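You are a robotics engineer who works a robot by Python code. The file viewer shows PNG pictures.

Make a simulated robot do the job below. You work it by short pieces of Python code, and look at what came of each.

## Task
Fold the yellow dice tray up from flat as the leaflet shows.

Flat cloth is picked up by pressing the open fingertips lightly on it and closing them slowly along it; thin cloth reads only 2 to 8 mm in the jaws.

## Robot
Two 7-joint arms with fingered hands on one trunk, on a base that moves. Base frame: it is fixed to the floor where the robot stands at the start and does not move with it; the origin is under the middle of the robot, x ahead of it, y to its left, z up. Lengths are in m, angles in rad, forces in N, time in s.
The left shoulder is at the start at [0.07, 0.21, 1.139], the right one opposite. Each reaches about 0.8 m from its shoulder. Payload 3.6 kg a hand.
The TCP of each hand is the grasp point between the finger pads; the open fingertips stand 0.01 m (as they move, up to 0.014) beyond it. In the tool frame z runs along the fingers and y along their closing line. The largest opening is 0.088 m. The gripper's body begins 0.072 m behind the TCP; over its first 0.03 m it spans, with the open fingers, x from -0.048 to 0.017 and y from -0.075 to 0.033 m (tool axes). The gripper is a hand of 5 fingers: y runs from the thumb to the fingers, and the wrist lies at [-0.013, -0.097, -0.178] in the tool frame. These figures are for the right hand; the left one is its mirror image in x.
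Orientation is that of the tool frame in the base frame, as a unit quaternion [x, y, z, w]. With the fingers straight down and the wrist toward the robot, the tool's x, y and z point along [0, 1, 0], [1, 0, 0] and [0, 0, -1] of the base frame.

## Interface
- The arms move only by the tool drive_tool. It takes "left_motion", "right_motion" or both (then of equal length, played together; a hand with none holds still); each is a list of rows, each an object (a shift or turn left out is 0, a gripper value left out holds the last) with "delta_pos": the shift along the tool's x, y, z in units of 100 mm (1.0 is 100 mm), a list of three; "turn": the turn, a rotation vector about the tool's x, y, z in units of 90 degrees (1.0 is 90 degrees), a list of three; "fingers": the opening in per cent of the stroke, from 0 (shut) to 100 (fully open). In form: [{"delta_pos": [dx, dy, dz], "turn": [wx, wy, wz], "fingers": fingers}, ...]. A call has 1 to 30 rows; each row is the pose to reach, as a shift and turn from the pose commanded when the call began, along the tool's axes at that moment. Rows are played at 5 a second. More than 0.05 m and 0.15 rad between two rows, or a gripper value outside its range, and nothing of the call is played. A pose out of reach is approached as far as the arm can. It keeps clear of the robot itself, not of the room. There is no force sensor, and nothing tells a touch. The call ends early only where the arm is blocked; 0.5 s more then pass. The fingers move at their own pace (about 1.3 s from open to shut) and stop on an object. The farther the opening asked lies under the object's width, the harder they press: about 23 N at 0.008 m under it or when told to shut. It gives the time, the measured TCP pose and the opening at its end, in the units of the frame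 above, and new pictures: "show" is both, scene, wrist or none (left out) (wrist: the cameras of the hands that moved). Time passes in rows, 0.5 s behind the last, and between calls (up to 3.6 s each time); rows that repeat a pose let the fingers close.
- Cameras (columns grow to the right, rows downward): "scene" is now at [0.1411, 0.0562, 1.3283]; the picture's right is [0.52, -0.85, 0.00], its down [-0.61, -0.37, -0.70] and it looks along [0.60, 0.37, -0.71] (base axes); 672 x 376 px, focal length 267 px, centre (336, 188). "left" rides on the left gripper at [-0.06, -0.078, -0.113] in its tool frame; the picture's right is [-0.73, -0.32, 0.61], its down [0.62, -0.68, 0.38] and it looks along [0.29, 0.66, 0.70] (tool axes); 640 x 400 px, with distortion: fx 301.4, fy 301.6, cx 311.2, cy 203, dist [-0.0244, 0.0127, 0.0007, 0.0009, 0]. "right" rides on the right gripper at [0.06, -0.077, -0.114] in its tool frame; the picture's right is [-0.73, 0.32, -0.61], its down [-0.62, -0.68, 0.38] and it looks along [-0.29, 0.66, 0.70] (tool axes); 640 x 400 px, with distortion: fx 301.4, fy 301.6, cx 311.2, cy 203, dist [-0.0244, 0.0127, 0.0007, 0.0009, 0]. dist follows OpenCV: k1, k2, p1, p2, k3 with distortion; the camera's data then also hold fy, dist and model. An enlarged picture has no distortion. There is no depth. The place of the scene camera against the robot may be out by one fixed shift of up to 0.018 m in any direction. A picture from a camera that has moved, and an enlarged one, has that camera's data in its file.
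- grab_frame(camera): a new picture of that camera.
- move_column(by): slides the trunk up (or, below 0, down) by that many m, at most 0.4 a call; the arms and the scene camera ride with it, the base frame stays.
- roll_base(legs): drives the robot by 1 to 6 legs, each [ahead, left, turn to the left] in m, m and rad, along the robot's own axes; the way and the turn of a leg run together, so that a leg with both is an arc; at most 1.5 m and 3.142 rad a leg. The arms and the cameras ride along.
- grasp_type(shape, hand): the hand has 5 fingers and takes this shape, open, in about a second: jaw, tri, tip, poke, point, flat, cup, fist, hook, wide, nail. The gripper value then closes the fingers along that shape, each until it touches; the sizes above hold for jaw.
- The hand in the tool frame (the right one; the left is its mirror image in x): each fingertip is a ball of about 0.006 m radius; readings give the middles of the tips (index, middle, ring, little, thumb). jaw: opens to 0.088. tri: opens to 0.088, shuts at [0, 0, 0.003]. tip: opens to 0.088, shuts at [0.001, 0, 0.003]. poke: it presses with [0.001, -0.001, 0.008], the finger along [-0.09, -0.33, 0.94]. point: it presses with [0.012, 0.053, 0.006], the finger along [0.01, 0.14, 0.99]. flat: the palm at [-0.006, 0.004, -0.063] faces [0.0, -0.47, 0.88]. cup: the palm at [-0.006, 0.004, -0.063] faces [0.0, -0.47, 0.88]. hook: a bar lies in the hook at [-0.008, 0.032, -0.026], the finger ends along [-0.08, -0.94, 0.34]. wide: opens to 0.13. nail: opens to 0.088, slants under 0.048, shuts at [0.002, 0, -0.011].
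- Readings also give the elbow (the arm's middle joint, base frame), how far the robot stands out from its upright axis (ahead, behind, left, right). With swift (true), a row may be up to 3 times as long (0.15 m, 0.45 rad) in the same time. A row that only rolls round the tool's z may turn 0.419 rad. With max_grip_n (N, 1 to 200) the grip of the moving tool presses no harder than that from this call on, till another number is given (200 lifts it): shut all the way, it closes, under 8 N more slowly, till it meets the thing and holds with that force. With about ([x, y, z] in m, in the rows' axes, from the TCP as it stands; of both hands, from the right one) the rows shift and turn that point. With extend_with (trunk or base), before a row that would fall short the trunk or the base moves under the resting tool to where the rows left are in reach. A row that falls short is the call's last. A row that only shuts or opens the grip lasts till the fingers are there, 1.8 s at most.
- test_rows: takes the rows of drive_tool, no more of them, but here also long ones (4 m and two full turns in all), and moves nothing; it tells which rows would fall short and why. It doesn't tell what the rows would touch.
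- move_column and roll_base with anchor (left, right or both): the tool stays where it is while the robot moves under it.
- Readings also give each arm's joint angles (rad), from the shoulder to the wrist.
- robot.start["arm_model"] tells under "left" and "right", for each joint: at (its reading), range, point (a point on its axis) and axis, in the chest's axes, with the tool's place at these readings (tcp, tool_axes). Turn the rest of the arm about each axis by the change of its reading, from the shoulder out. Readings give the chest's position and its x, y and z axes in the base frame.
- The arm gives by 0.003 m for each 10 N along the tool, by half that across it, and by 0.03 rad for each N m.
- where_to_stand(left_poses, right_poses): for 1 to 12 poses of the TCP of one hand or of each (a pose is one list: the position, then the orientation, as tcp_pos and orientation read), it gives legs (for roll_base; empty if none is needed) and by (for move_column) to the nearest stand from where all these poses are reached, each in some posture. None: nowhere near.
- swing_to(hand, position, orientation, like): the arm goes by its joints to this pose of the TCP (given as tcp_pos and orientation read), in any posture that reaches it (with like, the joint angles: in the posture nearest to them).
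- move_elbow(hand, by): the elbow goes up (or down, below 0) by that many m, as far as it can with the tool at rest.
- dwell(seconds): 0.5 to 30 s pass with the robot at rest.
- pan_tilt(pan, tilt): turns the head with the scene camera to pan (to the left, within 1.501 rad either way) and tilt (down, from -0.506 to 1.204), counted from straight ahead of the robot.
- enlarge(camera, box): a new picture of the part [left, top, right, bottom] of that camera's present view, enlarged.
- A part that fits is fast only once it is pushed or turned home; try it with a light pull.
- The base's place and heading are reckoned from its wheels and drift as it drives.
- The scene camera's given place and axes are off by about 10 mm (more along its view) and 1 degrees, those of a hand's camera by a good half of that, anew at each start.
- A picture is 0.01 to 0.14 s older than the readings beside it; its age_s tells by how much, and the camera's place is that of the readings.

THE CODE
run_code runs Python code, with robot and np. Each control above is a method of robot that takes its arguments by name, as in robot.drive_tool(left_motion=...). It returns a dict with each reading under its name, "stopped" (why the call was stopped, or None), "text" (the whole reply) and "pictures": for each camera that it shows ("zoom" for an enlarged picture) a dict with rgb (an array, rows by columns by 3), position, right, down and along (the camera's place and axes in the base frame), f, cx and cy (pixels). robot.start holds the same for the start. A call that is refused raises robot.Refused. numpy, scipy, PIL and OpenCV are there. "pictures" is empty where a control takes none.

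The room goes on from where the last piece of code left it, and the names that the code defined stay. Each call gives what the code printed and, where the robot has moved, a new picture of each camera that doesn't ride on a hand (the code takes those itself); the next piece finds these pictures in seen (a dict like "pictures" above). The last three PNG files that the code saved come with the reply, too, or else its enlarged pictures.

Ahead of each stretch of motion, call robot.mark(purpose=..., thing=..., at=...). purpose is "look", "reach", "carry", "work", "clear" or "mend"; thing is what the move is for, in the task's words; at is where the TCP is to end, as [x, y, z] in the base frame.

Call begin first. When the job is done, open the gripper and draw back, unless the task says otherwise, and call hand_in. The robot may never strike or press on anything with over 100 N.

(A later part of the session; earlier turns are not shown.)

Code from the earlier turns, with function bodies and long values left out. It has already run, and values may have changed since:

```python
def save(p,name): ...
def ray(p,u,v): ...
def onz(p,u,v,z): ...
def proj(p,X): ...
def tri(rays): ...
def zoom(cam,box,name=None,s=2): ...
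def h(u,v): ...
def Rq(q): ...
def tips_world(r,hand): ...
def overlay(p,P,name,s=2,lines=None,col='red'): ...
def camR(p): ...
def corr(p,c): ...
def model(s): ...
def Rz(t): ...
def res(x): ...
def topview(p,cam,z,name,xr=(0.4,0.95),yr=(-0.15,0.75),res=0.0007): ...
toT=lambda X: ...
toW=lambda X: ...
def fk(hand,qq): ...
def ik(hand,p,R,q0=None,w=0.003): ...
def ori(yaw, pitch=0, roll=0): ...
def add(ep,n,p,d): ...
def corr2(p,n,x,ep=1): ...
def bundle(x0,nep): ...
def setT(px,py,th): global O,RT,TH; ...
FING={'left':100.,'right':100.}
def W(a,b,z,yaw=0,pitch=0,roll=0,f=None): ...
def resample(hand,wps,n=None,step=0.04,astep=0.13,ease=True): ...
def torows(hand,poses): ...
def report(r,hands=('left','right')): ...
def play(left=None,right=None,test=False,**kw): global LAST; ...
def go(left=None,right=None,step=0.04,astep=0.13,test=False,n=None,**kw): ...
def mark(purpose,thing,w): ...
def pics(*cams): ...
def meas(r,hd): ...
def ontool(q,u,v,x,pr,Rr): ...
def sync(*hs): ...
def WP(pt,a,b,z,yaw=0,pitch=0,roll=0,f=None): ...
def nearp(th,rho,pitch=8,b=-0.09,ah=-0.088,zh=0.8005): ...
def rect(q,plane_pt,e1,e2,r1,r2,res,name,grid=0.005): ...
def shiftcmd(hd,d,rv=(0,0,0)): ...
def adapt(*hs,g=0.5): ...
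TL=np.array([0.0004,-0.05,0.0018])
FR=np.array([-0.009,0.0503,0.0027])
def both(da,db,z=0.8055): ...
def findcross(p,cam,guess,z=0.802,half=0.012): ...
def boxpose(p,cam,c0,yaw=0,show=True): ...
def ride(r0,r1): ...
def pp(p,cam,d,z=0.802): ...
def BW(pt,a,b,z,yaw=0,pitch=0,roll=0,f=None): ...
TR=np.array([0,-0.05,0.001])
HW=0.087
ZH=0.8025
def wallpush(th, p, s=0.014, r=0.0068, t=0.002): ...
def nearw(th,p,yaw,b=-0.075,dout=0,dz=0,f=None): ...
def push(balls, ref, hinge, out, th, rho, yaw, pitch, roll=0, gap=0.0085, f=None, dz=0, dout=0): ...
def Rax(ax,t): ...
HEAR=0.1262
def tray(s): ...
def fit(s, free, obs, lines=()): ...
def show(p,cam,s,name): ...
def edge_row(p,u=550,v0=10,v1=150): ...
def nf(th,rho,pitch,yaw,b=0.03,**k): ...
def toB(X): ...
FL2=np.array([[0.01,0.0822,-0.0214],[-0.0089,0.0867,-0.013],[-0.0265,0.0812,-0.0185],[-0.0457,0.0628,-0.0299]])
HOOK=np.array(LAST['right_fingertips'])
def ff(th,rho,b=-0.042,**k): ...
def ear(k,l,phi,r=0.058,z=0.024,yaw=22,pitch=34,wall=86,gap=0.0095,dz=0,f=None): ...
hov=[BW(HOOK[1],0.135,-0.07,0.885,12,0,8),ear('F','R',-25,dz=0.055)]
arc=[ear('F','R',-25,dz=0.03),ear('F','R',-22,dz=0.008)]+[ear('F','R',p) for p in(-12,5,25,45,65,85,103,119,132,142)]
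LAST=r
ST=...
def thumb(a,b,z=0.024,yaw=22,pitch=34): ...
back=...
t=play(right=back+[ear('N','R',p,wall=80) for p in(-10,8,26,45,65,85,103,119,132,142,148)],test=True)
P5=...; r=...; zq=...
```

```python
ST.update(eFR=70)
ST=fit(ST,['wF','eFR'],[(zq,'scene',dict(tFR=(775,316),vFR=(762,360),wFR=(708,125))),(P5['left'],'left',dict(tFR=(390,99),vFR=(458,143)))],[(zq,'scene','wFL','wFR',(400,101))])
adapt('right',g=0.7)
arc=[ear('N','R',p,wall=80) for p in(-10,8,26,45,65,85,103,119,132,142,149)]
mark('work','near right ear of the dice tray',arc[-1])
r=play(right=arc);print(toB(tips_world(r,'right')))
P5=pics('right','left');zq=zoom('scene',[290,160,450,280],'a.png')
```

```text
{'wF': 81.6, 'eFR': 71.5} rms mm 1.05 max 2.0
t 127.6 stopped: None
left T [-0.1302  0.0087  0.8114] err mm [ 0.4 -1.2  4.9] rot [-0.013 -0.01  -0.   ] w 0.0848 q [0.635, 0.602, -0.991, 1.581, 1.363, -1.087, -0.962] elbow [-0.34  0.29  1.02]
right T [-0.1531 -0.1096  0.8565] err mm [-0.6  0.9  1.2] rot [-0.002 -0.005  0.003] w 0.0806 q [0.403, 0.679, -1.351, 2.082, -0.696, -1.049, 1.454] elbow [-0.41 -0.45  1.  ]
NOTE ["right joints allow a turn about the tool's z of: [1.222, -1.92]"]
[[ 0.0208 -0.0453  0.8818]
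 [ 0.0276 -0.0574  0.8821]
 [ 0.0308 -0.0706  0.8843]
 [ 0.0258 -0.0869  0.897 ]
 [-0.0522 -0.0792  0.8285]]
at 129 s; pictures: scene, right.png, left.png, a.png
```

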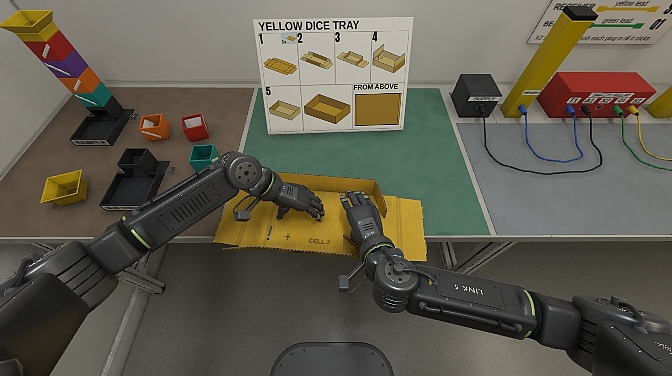

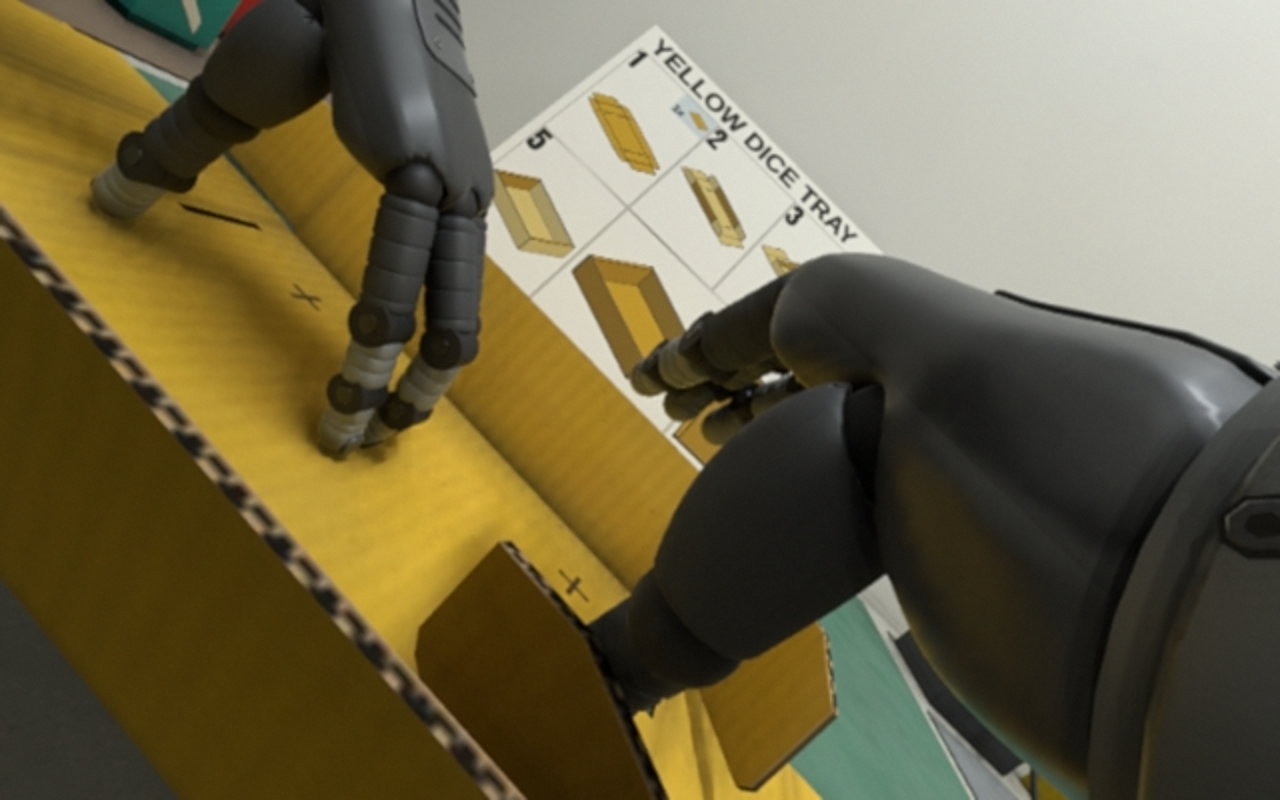

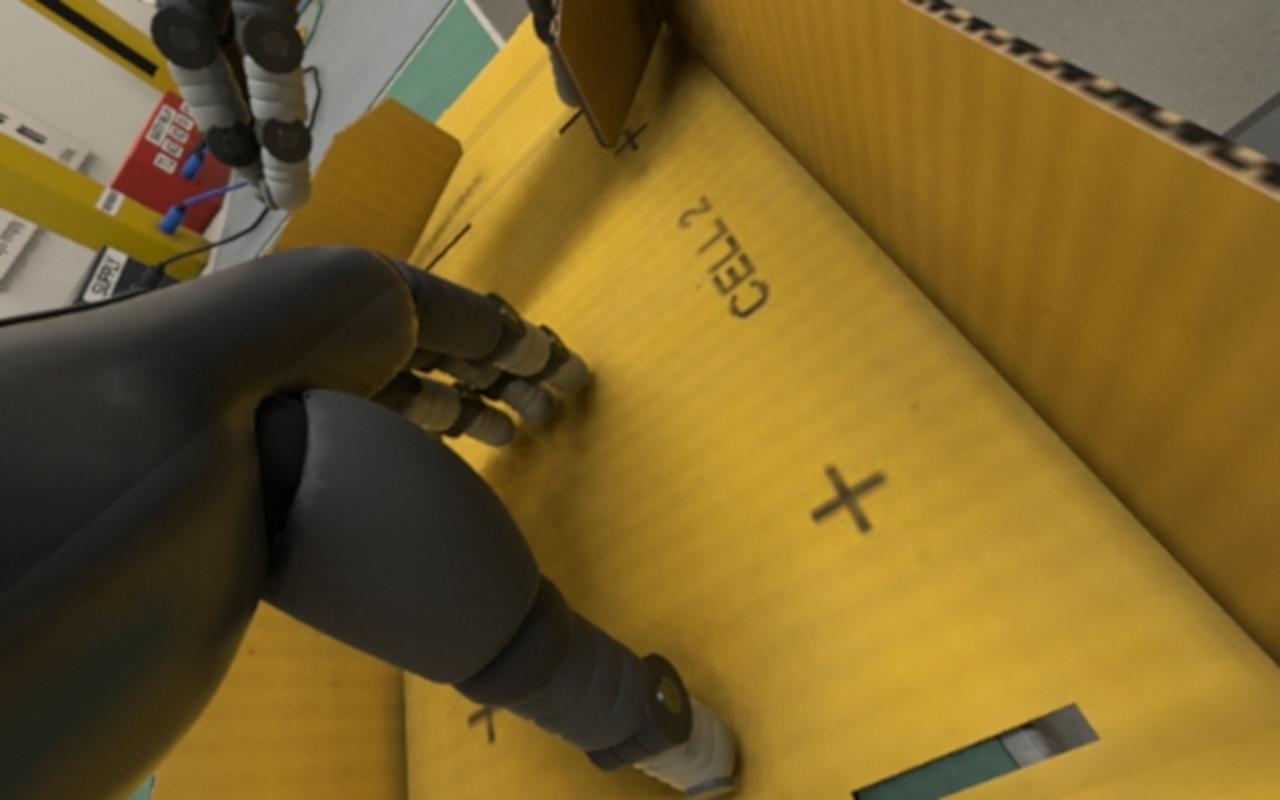

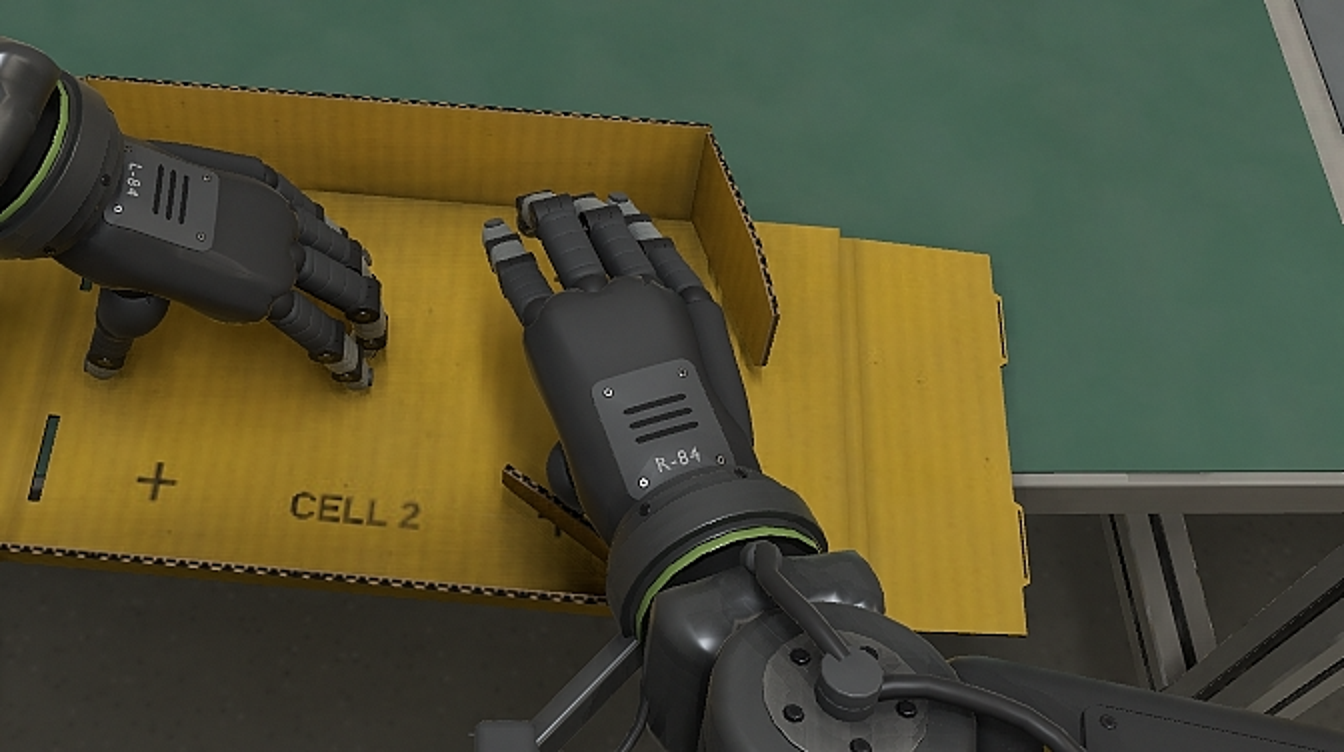

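```python
import inspect
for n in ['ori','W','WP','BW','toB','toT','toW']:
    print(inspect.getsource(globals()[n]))
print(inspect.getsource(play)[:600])
P=pics('left','right')
z=zoom('scene',[220,150,440,290],'a.png')
report(LAST)
print(TR,FR,TL,FL2,HOOK)
print(LAST['right_fingertips'],LAST['left_fingertips'])
```

```text
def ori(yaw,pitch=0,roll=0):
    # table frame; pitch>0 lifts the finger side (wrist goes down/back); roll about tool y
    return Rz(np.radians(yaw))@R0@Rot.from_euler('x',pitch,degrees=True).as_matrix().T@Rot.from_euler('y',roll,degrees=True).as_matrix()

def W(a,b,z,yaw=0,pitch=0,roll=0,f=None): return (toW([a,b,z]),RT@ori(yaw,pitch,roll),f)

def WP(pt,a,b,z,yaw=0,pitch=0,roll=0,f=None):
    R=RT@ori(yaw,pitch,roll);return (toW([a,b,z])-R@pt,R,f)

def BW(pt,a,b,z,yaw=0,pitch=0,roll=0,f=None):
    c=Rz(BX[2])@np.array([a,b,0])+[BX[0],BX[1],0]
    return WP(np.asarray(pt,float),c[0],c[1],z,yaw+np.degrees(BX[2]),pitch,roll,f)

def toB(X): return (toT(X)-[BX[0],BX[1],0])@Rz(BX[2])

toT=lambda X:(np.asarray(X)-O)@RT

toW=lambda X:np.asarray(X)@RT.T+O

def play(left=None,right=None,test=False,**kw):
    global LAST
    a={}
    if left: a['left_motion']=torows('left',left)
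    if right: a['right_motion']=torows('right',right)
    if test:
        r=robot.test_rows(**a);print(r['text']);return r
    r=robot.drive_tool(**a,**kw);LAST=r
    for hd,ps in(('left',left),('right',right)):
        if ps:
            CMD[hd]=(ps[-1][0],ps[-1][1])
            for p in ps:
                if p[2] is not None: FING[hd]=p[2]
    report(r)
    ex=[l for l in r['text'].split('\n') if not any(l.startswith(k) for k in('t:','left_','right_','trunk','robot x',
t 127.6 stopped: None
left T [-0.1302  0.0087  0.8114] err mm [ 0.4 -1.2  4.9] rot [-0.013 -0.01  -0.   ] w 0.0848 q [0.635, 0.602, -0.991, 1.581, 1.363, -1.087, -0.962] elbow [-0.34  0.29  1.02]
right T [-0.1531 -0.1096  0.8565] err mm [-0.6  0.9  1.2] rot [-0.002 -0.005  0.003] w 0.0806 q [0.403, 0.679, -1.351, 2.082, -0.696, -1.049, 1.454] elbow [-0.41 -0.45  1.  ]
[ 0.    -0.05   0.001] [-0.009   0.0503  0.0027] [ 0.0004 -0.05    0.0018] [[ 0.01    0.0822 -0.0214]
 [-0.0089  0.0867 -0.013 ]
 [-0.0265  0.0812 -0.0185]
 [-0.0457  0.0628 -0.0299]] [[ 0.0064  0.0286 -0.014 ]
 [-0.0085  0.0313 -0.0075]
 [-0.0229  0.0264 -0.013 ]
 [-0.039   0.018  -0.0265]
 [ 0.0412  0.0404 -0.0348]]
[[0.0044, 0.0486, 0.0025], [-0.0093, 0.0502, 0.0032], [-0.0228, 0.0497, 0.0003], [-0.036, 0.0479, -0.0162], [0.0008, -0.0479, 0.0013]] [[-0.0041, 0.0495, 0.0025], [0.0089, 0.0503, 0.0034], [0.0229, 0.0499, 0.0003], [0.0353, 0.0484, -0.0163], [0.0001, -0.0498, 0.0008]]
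at 131 s; pictures: left.png, right.png, a.png
```

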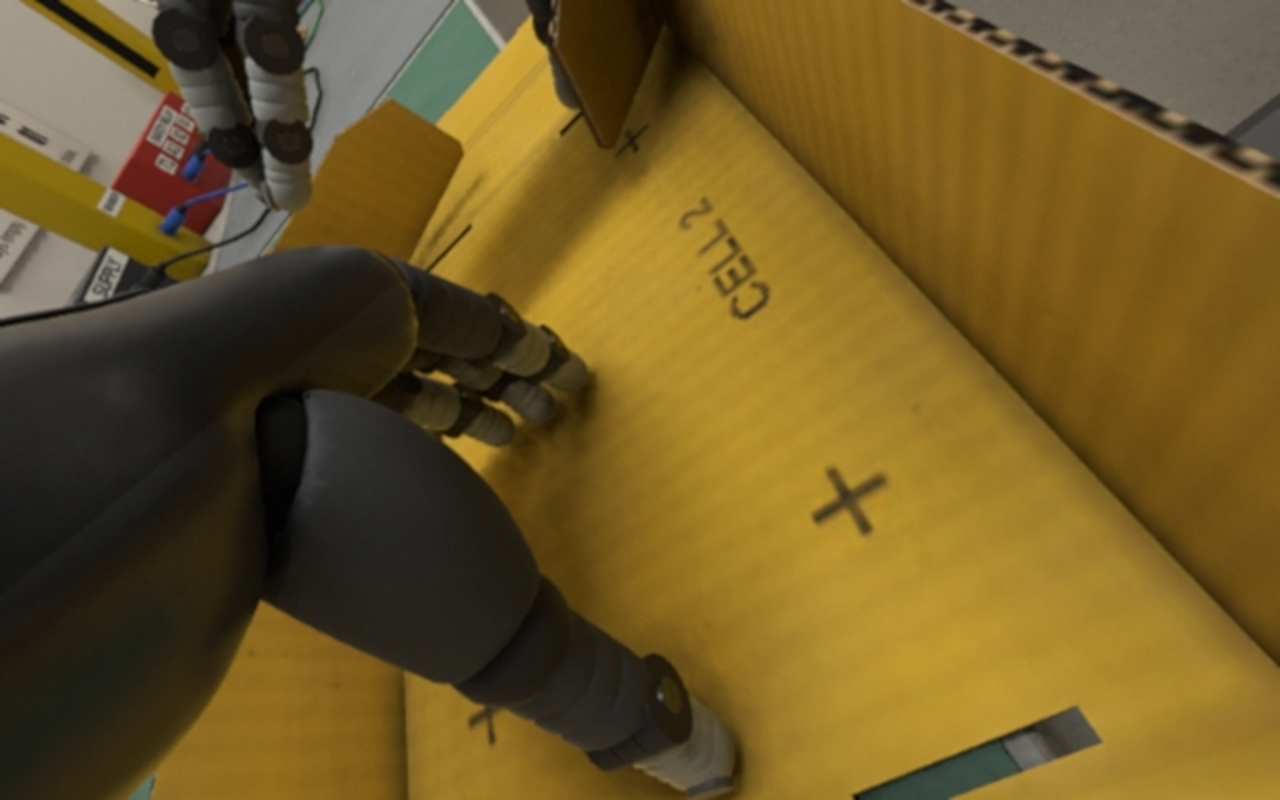

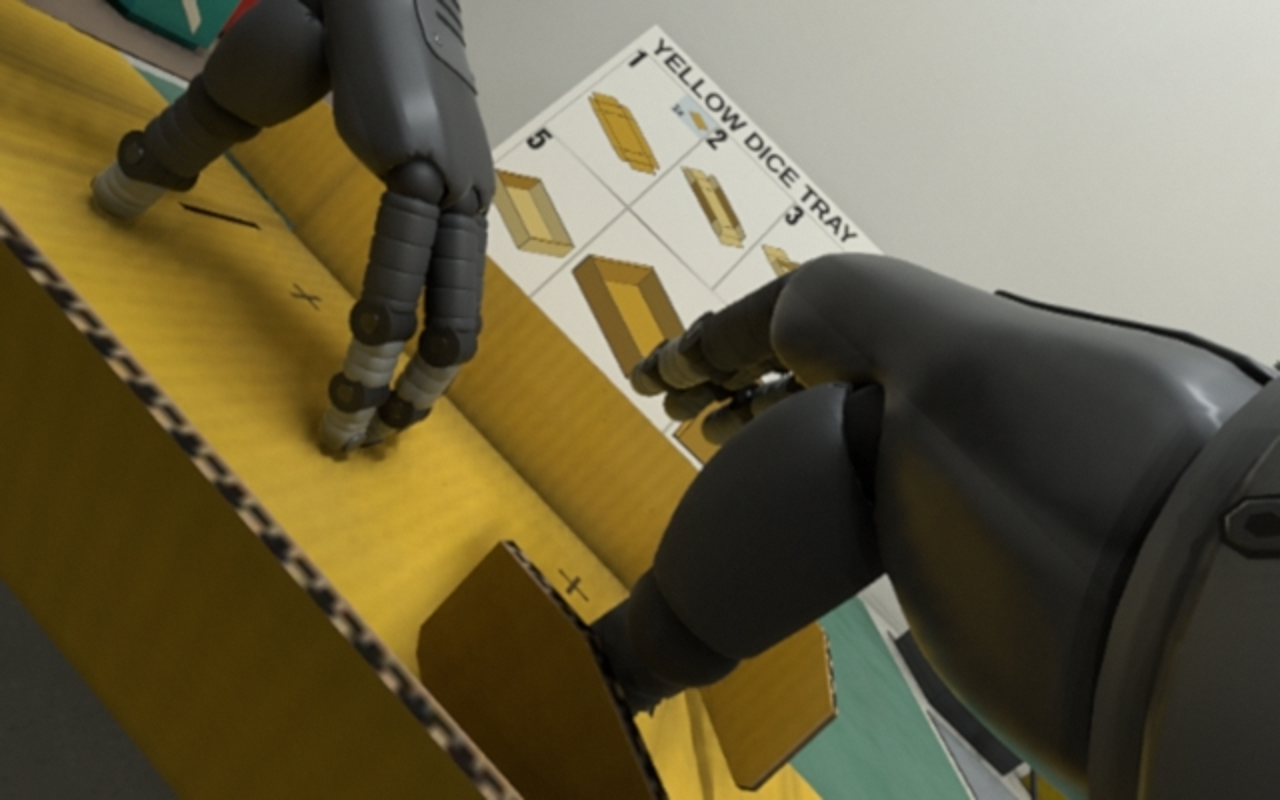

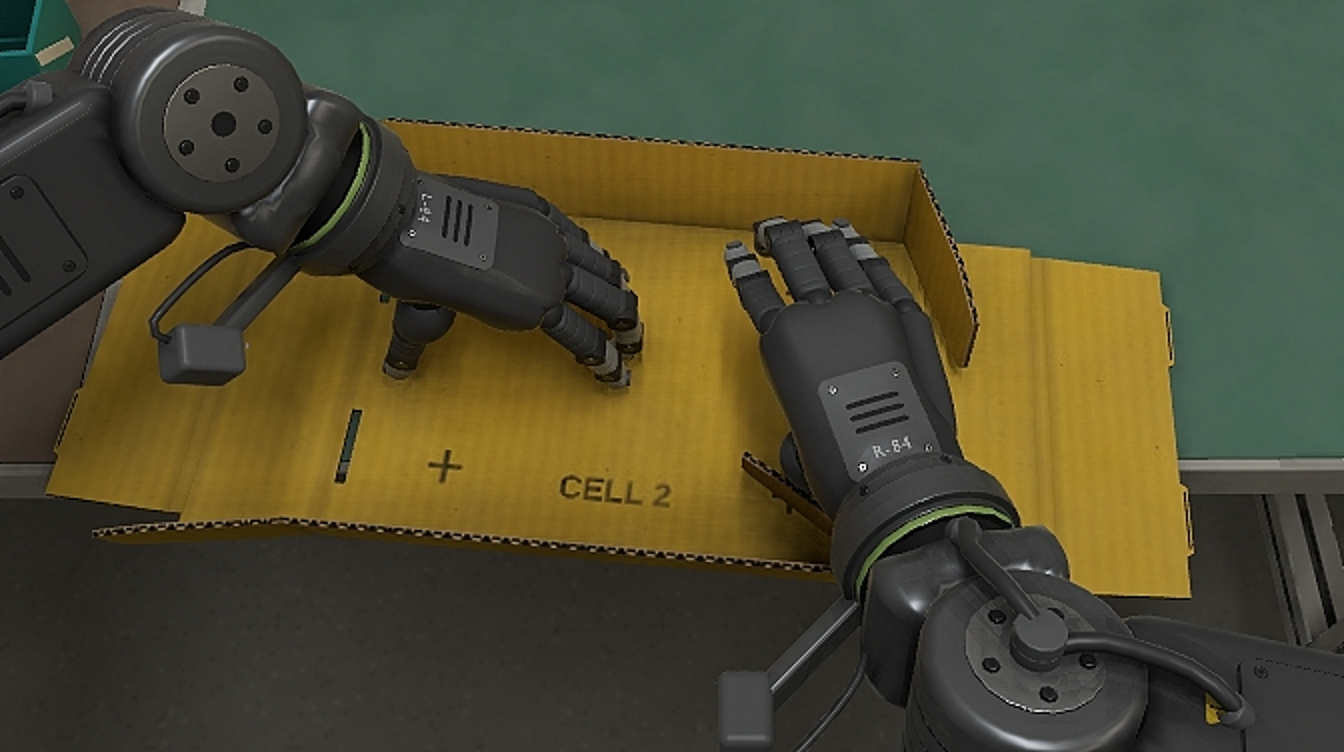

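```python
Z3=np.zeros(3)
r1=[ear('N','R',p,wall=80,dz=d) for p,d in((130,0),(110,0.002),(92,0.005),(76,0.010),(68,0.02))]
r1+=[thumb(-0.036,-0.158,0.085,yaw=35,pitch=26)]
mark('clear','near right ear of the yellow dice tray',r1[-1])
go(right=r1,step=0.025,test=True)
r=go(right=r1,step=0.025)
z=zoom('scene',[220,150,440,290],'a.png')
P=pics('left','right')
```

```text
every row is in reach
right fingertips at the last pose, as now bent (base frame): [[0.581, 0.112, 0.93], [0.592, 0.103, 0.931], [0.6, 0.092, 0.934], [0.602, 0.076, 0.947], [0.521, 0.052, 0.889]]
t 133.5 stopped: None
left T [-0.1302  0.0082  0.8121] err mm [ 0.4 -1.7  5.6] rot [-0.015 -0.01  -0.   ] w 0.0852 q [0.634, 0.604, -0.99, 1.581, 1.367, -1.086, -0.965] elbow [-0.34  0.3   1.02]
right T [-0.1436 -0.1779  0.9109] err mm [-0.4  0.3  0.6] rot [ 0.004 -0.005  0.001] w 0.0826 q [0.649, 1.052, -1.339, 2.278, -0.183, -0.742, 1.269] elbow [-0.4  -0.53  1.09]
NOTE ["right joints allow a turn about the tool's z of: [0.698, -1.222]"]
at 134 s; pictures: scene, a.png, left.png, right.png
```

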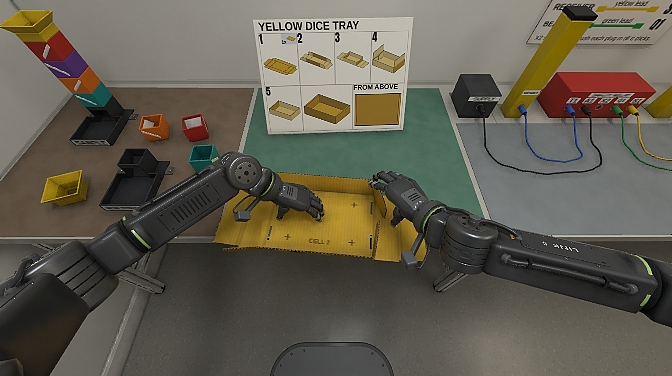

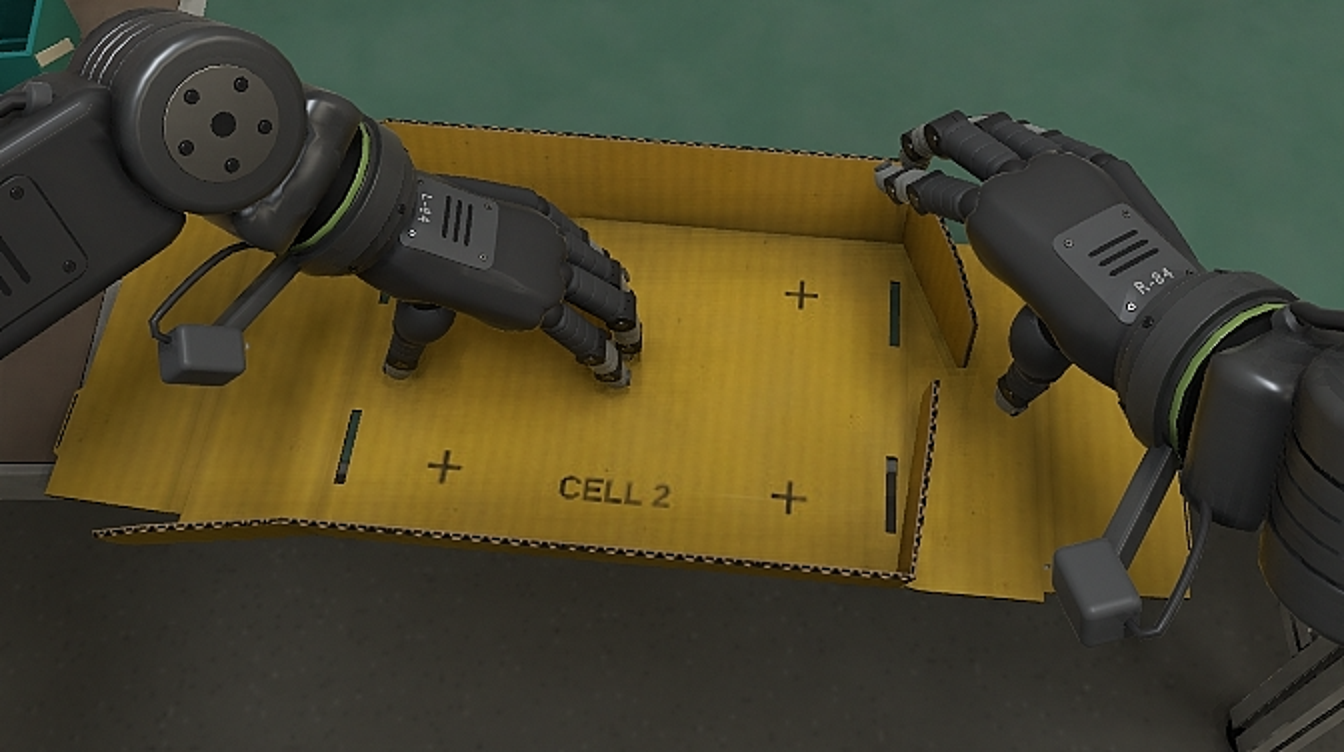

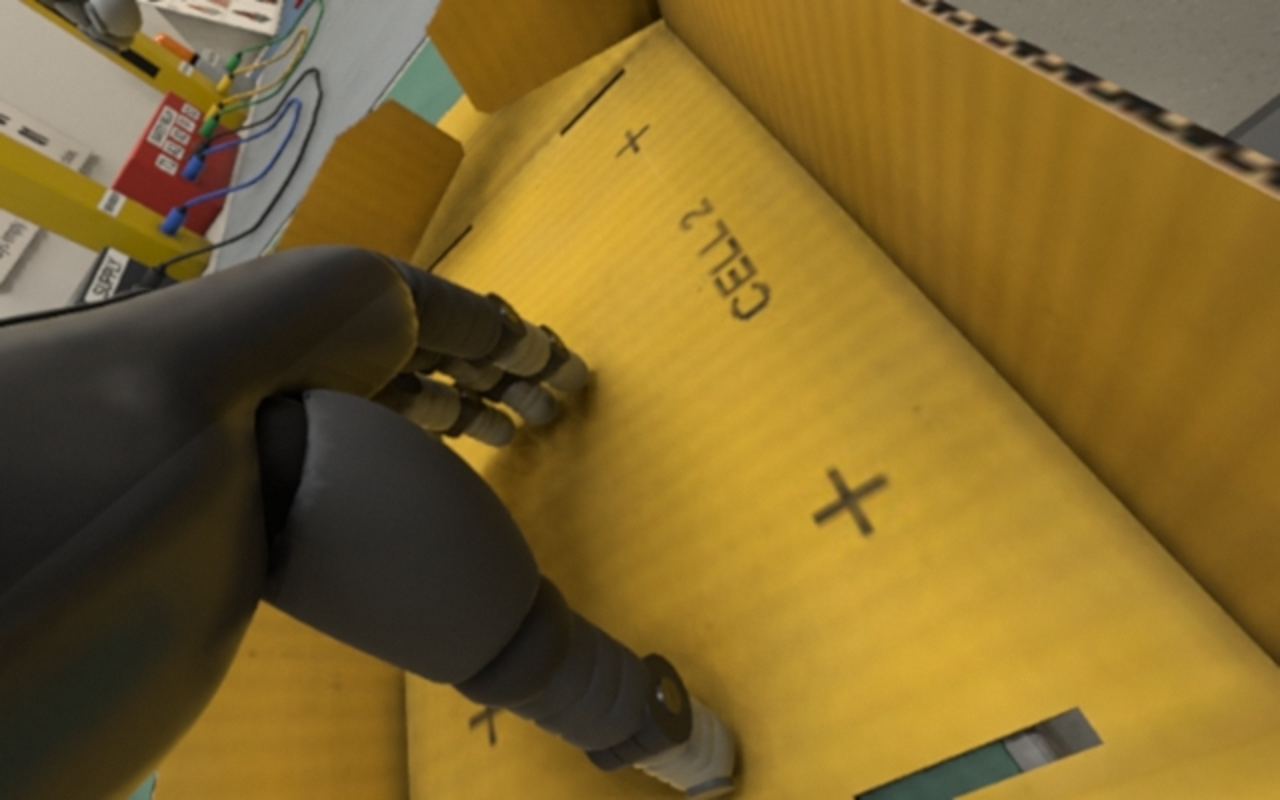

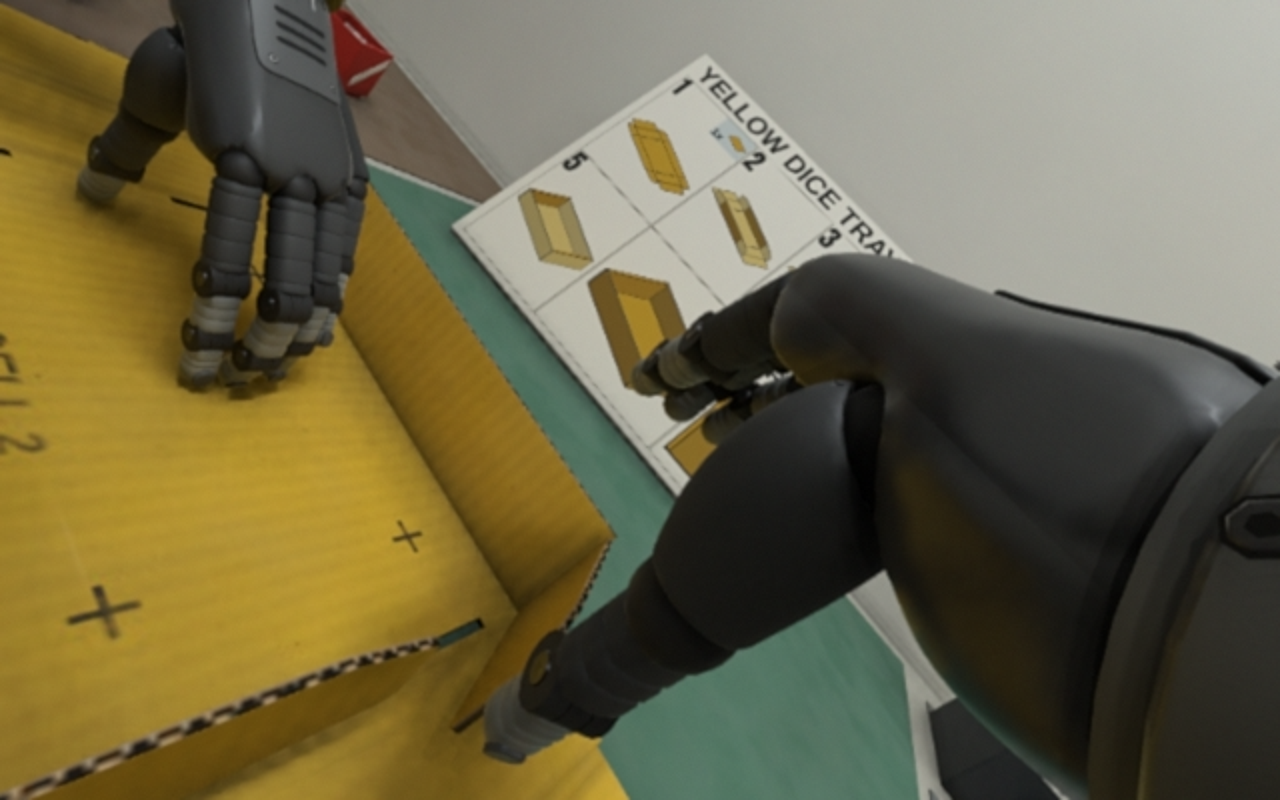

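```python
ST=fit(ST,['a','b','yaw','wN','wF','eNR','eFR','eNL'],[(z,'scene',{'cNL':(444,466),'cNR':(789,497),'cFR':(801,294),'wNR':(912,577),'wNL':(283,520),'tNR':(936,382),'tFR':(976,324),'vFR':(964,364),'tNL':(95,533)}),(P['right'],'right',{'cNR':(104,612),'cFR':(406,537),'wFR':(612,538)}),(P['left'],'left',{'cNL':(849,500),'cNR':(632,141),'tFR':(462,148)})])
BX=[ST['a'],ST['b'],np.radians(ST['yaw'])]
lw=[BW(Z3,0.005,0.058,0.845,-84,0),BW(Z3,0.02,0.075,0.89,-70,6),BW(TL,0.05,0.165,0.895,-45,20),ear('F','L',-24,dz=0.055,wall=82),ear('F','L',-24,dz=0.02,wall=82),ear('F','L',-20,wall=82)]
rw=[BW(Z3,-0.005,-0.115,0.905,55,15),BW(Z3,-0.005,-0.07,0.89,80,4),BW(Z3,-0.005,-0.052,0.86,90,0),BW(Z3,-0.005,-0.052,0.822,90,0)]
go(left=lw,right=rw,test=True)
print(resample('left',lw),resample('right',rw))
```

```text
{'a': -0.1288, 'b': -0.0447, 'yaw': -4.0, 'wN': 72.1, 'wF': 100.1, 'eNR': 84.1, 'eFR': 66.5, 'eNL': -3.8} rms mm 4.51 max 14.6
every row is in reach
left fingertips at the last pose, as now bent (base frame): [[0.705, 0.381, 0.883], [0.71, 0.395, 0.882], [0.711, 0.409, 0.885], [0.703, 0.424, 0.897], [0.626, 0.405, 0.828]]
right fingertips at the last pose, as now bent (base frame): [[0.526, 0.206, 0.82], [0.54, 0.21, 0.82], [0.554, 0.213, 0.823], [0.567, 0.213, 0.839], [0.547, 0.11, 0.822]]
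13 11
at 134 s; pictures: scene
```

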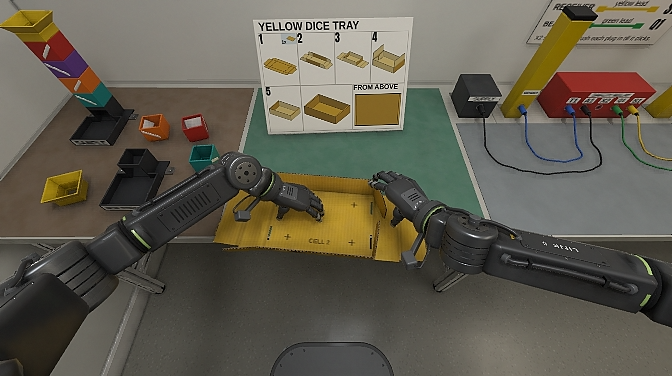

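```python
ST=fit(ST,['a','b','yaw','wN','wF','eNR','eFR','eNL'],[(z,'scene',{'cNL':(444,466),'cNR':(789,497),'cFR':(801,294),'wNR':(912,577),'wNL':(283,520),'tNR':(936,382),'tFR':(976,324),'vFR':(964,364),'tNL':(95,533)}),(P['right'],'right',{'cNR':(104,612),'cFR':(406,537),'wFR':(612,538)}),(P['left'],'left',{'cNL':(849,500),'cNR':(632,141),'tFR':(393,99)})])
show(z,'scene',ST,'a.png');show(P['left'],'left',ST,'b.png');show(P['right'],'right',ST,'c.png')
```

```text
{'a': -0.1307, 'b': -0.046, 'yaw': -5.4, 'wN': 74.4, 'wF': 82.3, 'eNR': 85.0, 'eFR': 71.1, 'eNL': -7.2} rms mm 1.02 max 3.4
at 134 s; pictures: a.png, b.png, c.png
```

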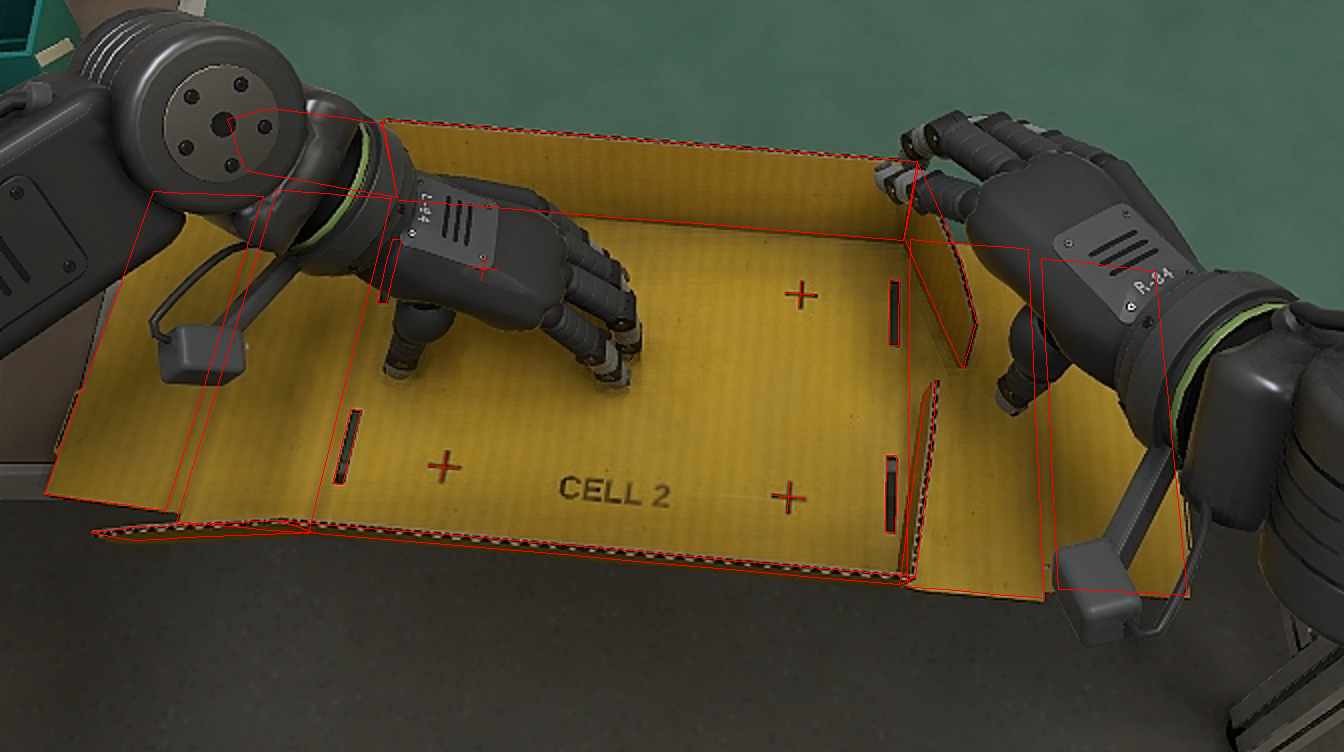

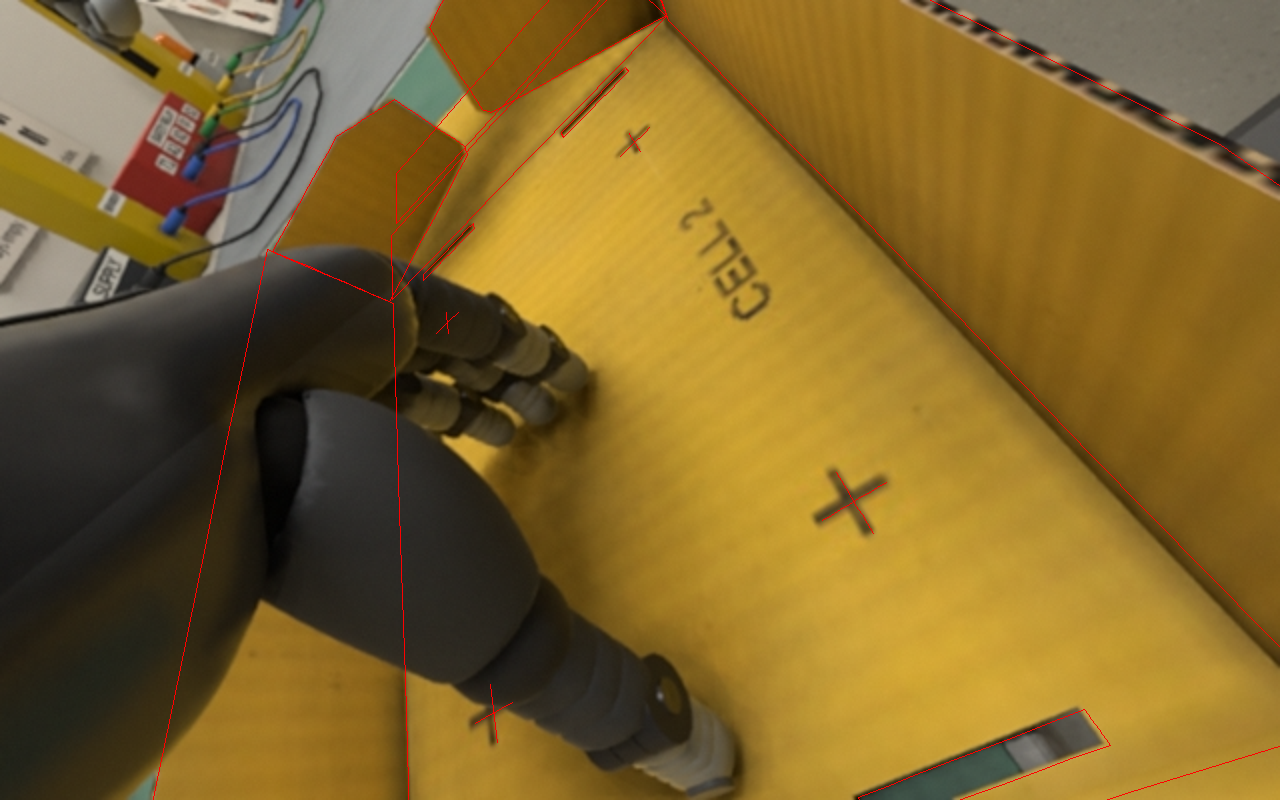

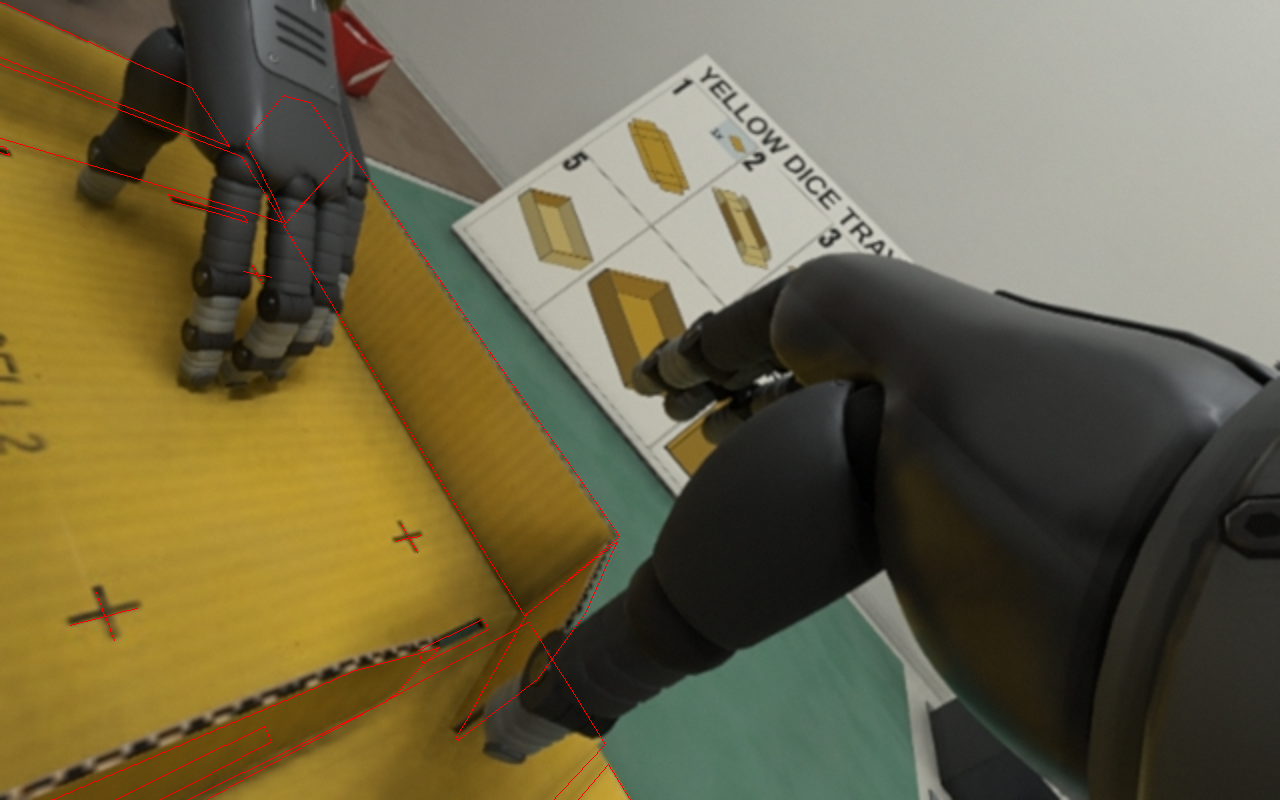

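```python
BX=[ST['a'],ST['b'],np.radians(ST['yaw'])]
lw=[BW(Z3,0.005,0.058,0.845,-84,0),BW(Z3,0.02,0.075,0.89,-70,6),BW(TL,0.05,0.165,0.895,-45,20),ear('F','L',-24,dz=0.055,wall=82),ear('F','L',-24,dz=0.02,wall=82)]
rw=[BW(Z3,-0.005,-0.115,0.905,55,15),BW(Z3,-0.005,-0.07,0.89,80,4),BW(Z3,-0.005,-0.052,0.86,90,0),BW(Z3,-0.005,-0.052,0.826,90,0)]
Lr=resample('left',lw,13)+[ear('F','L',-22,dz=0.008,wall=82),ear('F','L',-20,dz=0.002,wall=82),ear('F','L',-18,wall=82)]
Rr=resample('right',rw,13)+[BW(Z3,-0.005,-0.052,zz,90,0) for zz in(0.816,0.810,0.8065)]
mark('reach','far left ear and floor of the yellow dice tray',Lr[-1])
r=play(left=Lr,right=Rr)
z=zoom('scene',[220,150,440,290],'a.png')
P=pics('left','right')
print(toB(tips_world(r,'left')).round(4));print(toB(tips_world(r,'right')).round(4))
```

```text
t 137.2 stopped: None
left T [0.0387 0.1    0.8559] err mm [ 0.1 -1.7 -0.1] rot [ 0.005 -0.003  0.001] w 0.0852 q [0.396, 0.583, -0.613, 1.45, 0.876, -0.264, -0.201] elbow [-0.39  0.3   1.  ]
right T [-0.1384 -0.0983  0.811 ] err mm [ 2.2 -1.   4.5] rot [ 0.013 -0.006 -0.002] w 0.0818 q [1.349, 0.531, -2.065, 1.632, 1.707, -0.37, -0.579] elbow [-0.24 -0.41  1.15]
NOTE ["left joints allow a turn about the tool's z of: [0.0, -0.698]", "right joints allow a turn about the tool's z of: [0.0, -2.443]"]
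[[0.1926 0.1414 0.8815]
 [0.1982 0.1526 0.881 ]
 [0.2019 0.1668 0.8837]
 [0.1967 0.1821 0.8967]
 [0.1164 0.1764 0.8276]]
[[-0.007  -0.0041  0.8091]
 [ 0.0067 -0.0025  0.8085]
 [ 0.0202 -0.0031  0.8115]
 [ 0.0333 -0.0052  0.828 ]
 [-0.0029 -0.1018  0.8102]]
at 138 s; pictures: scene, a.png, left.png, right.png
```

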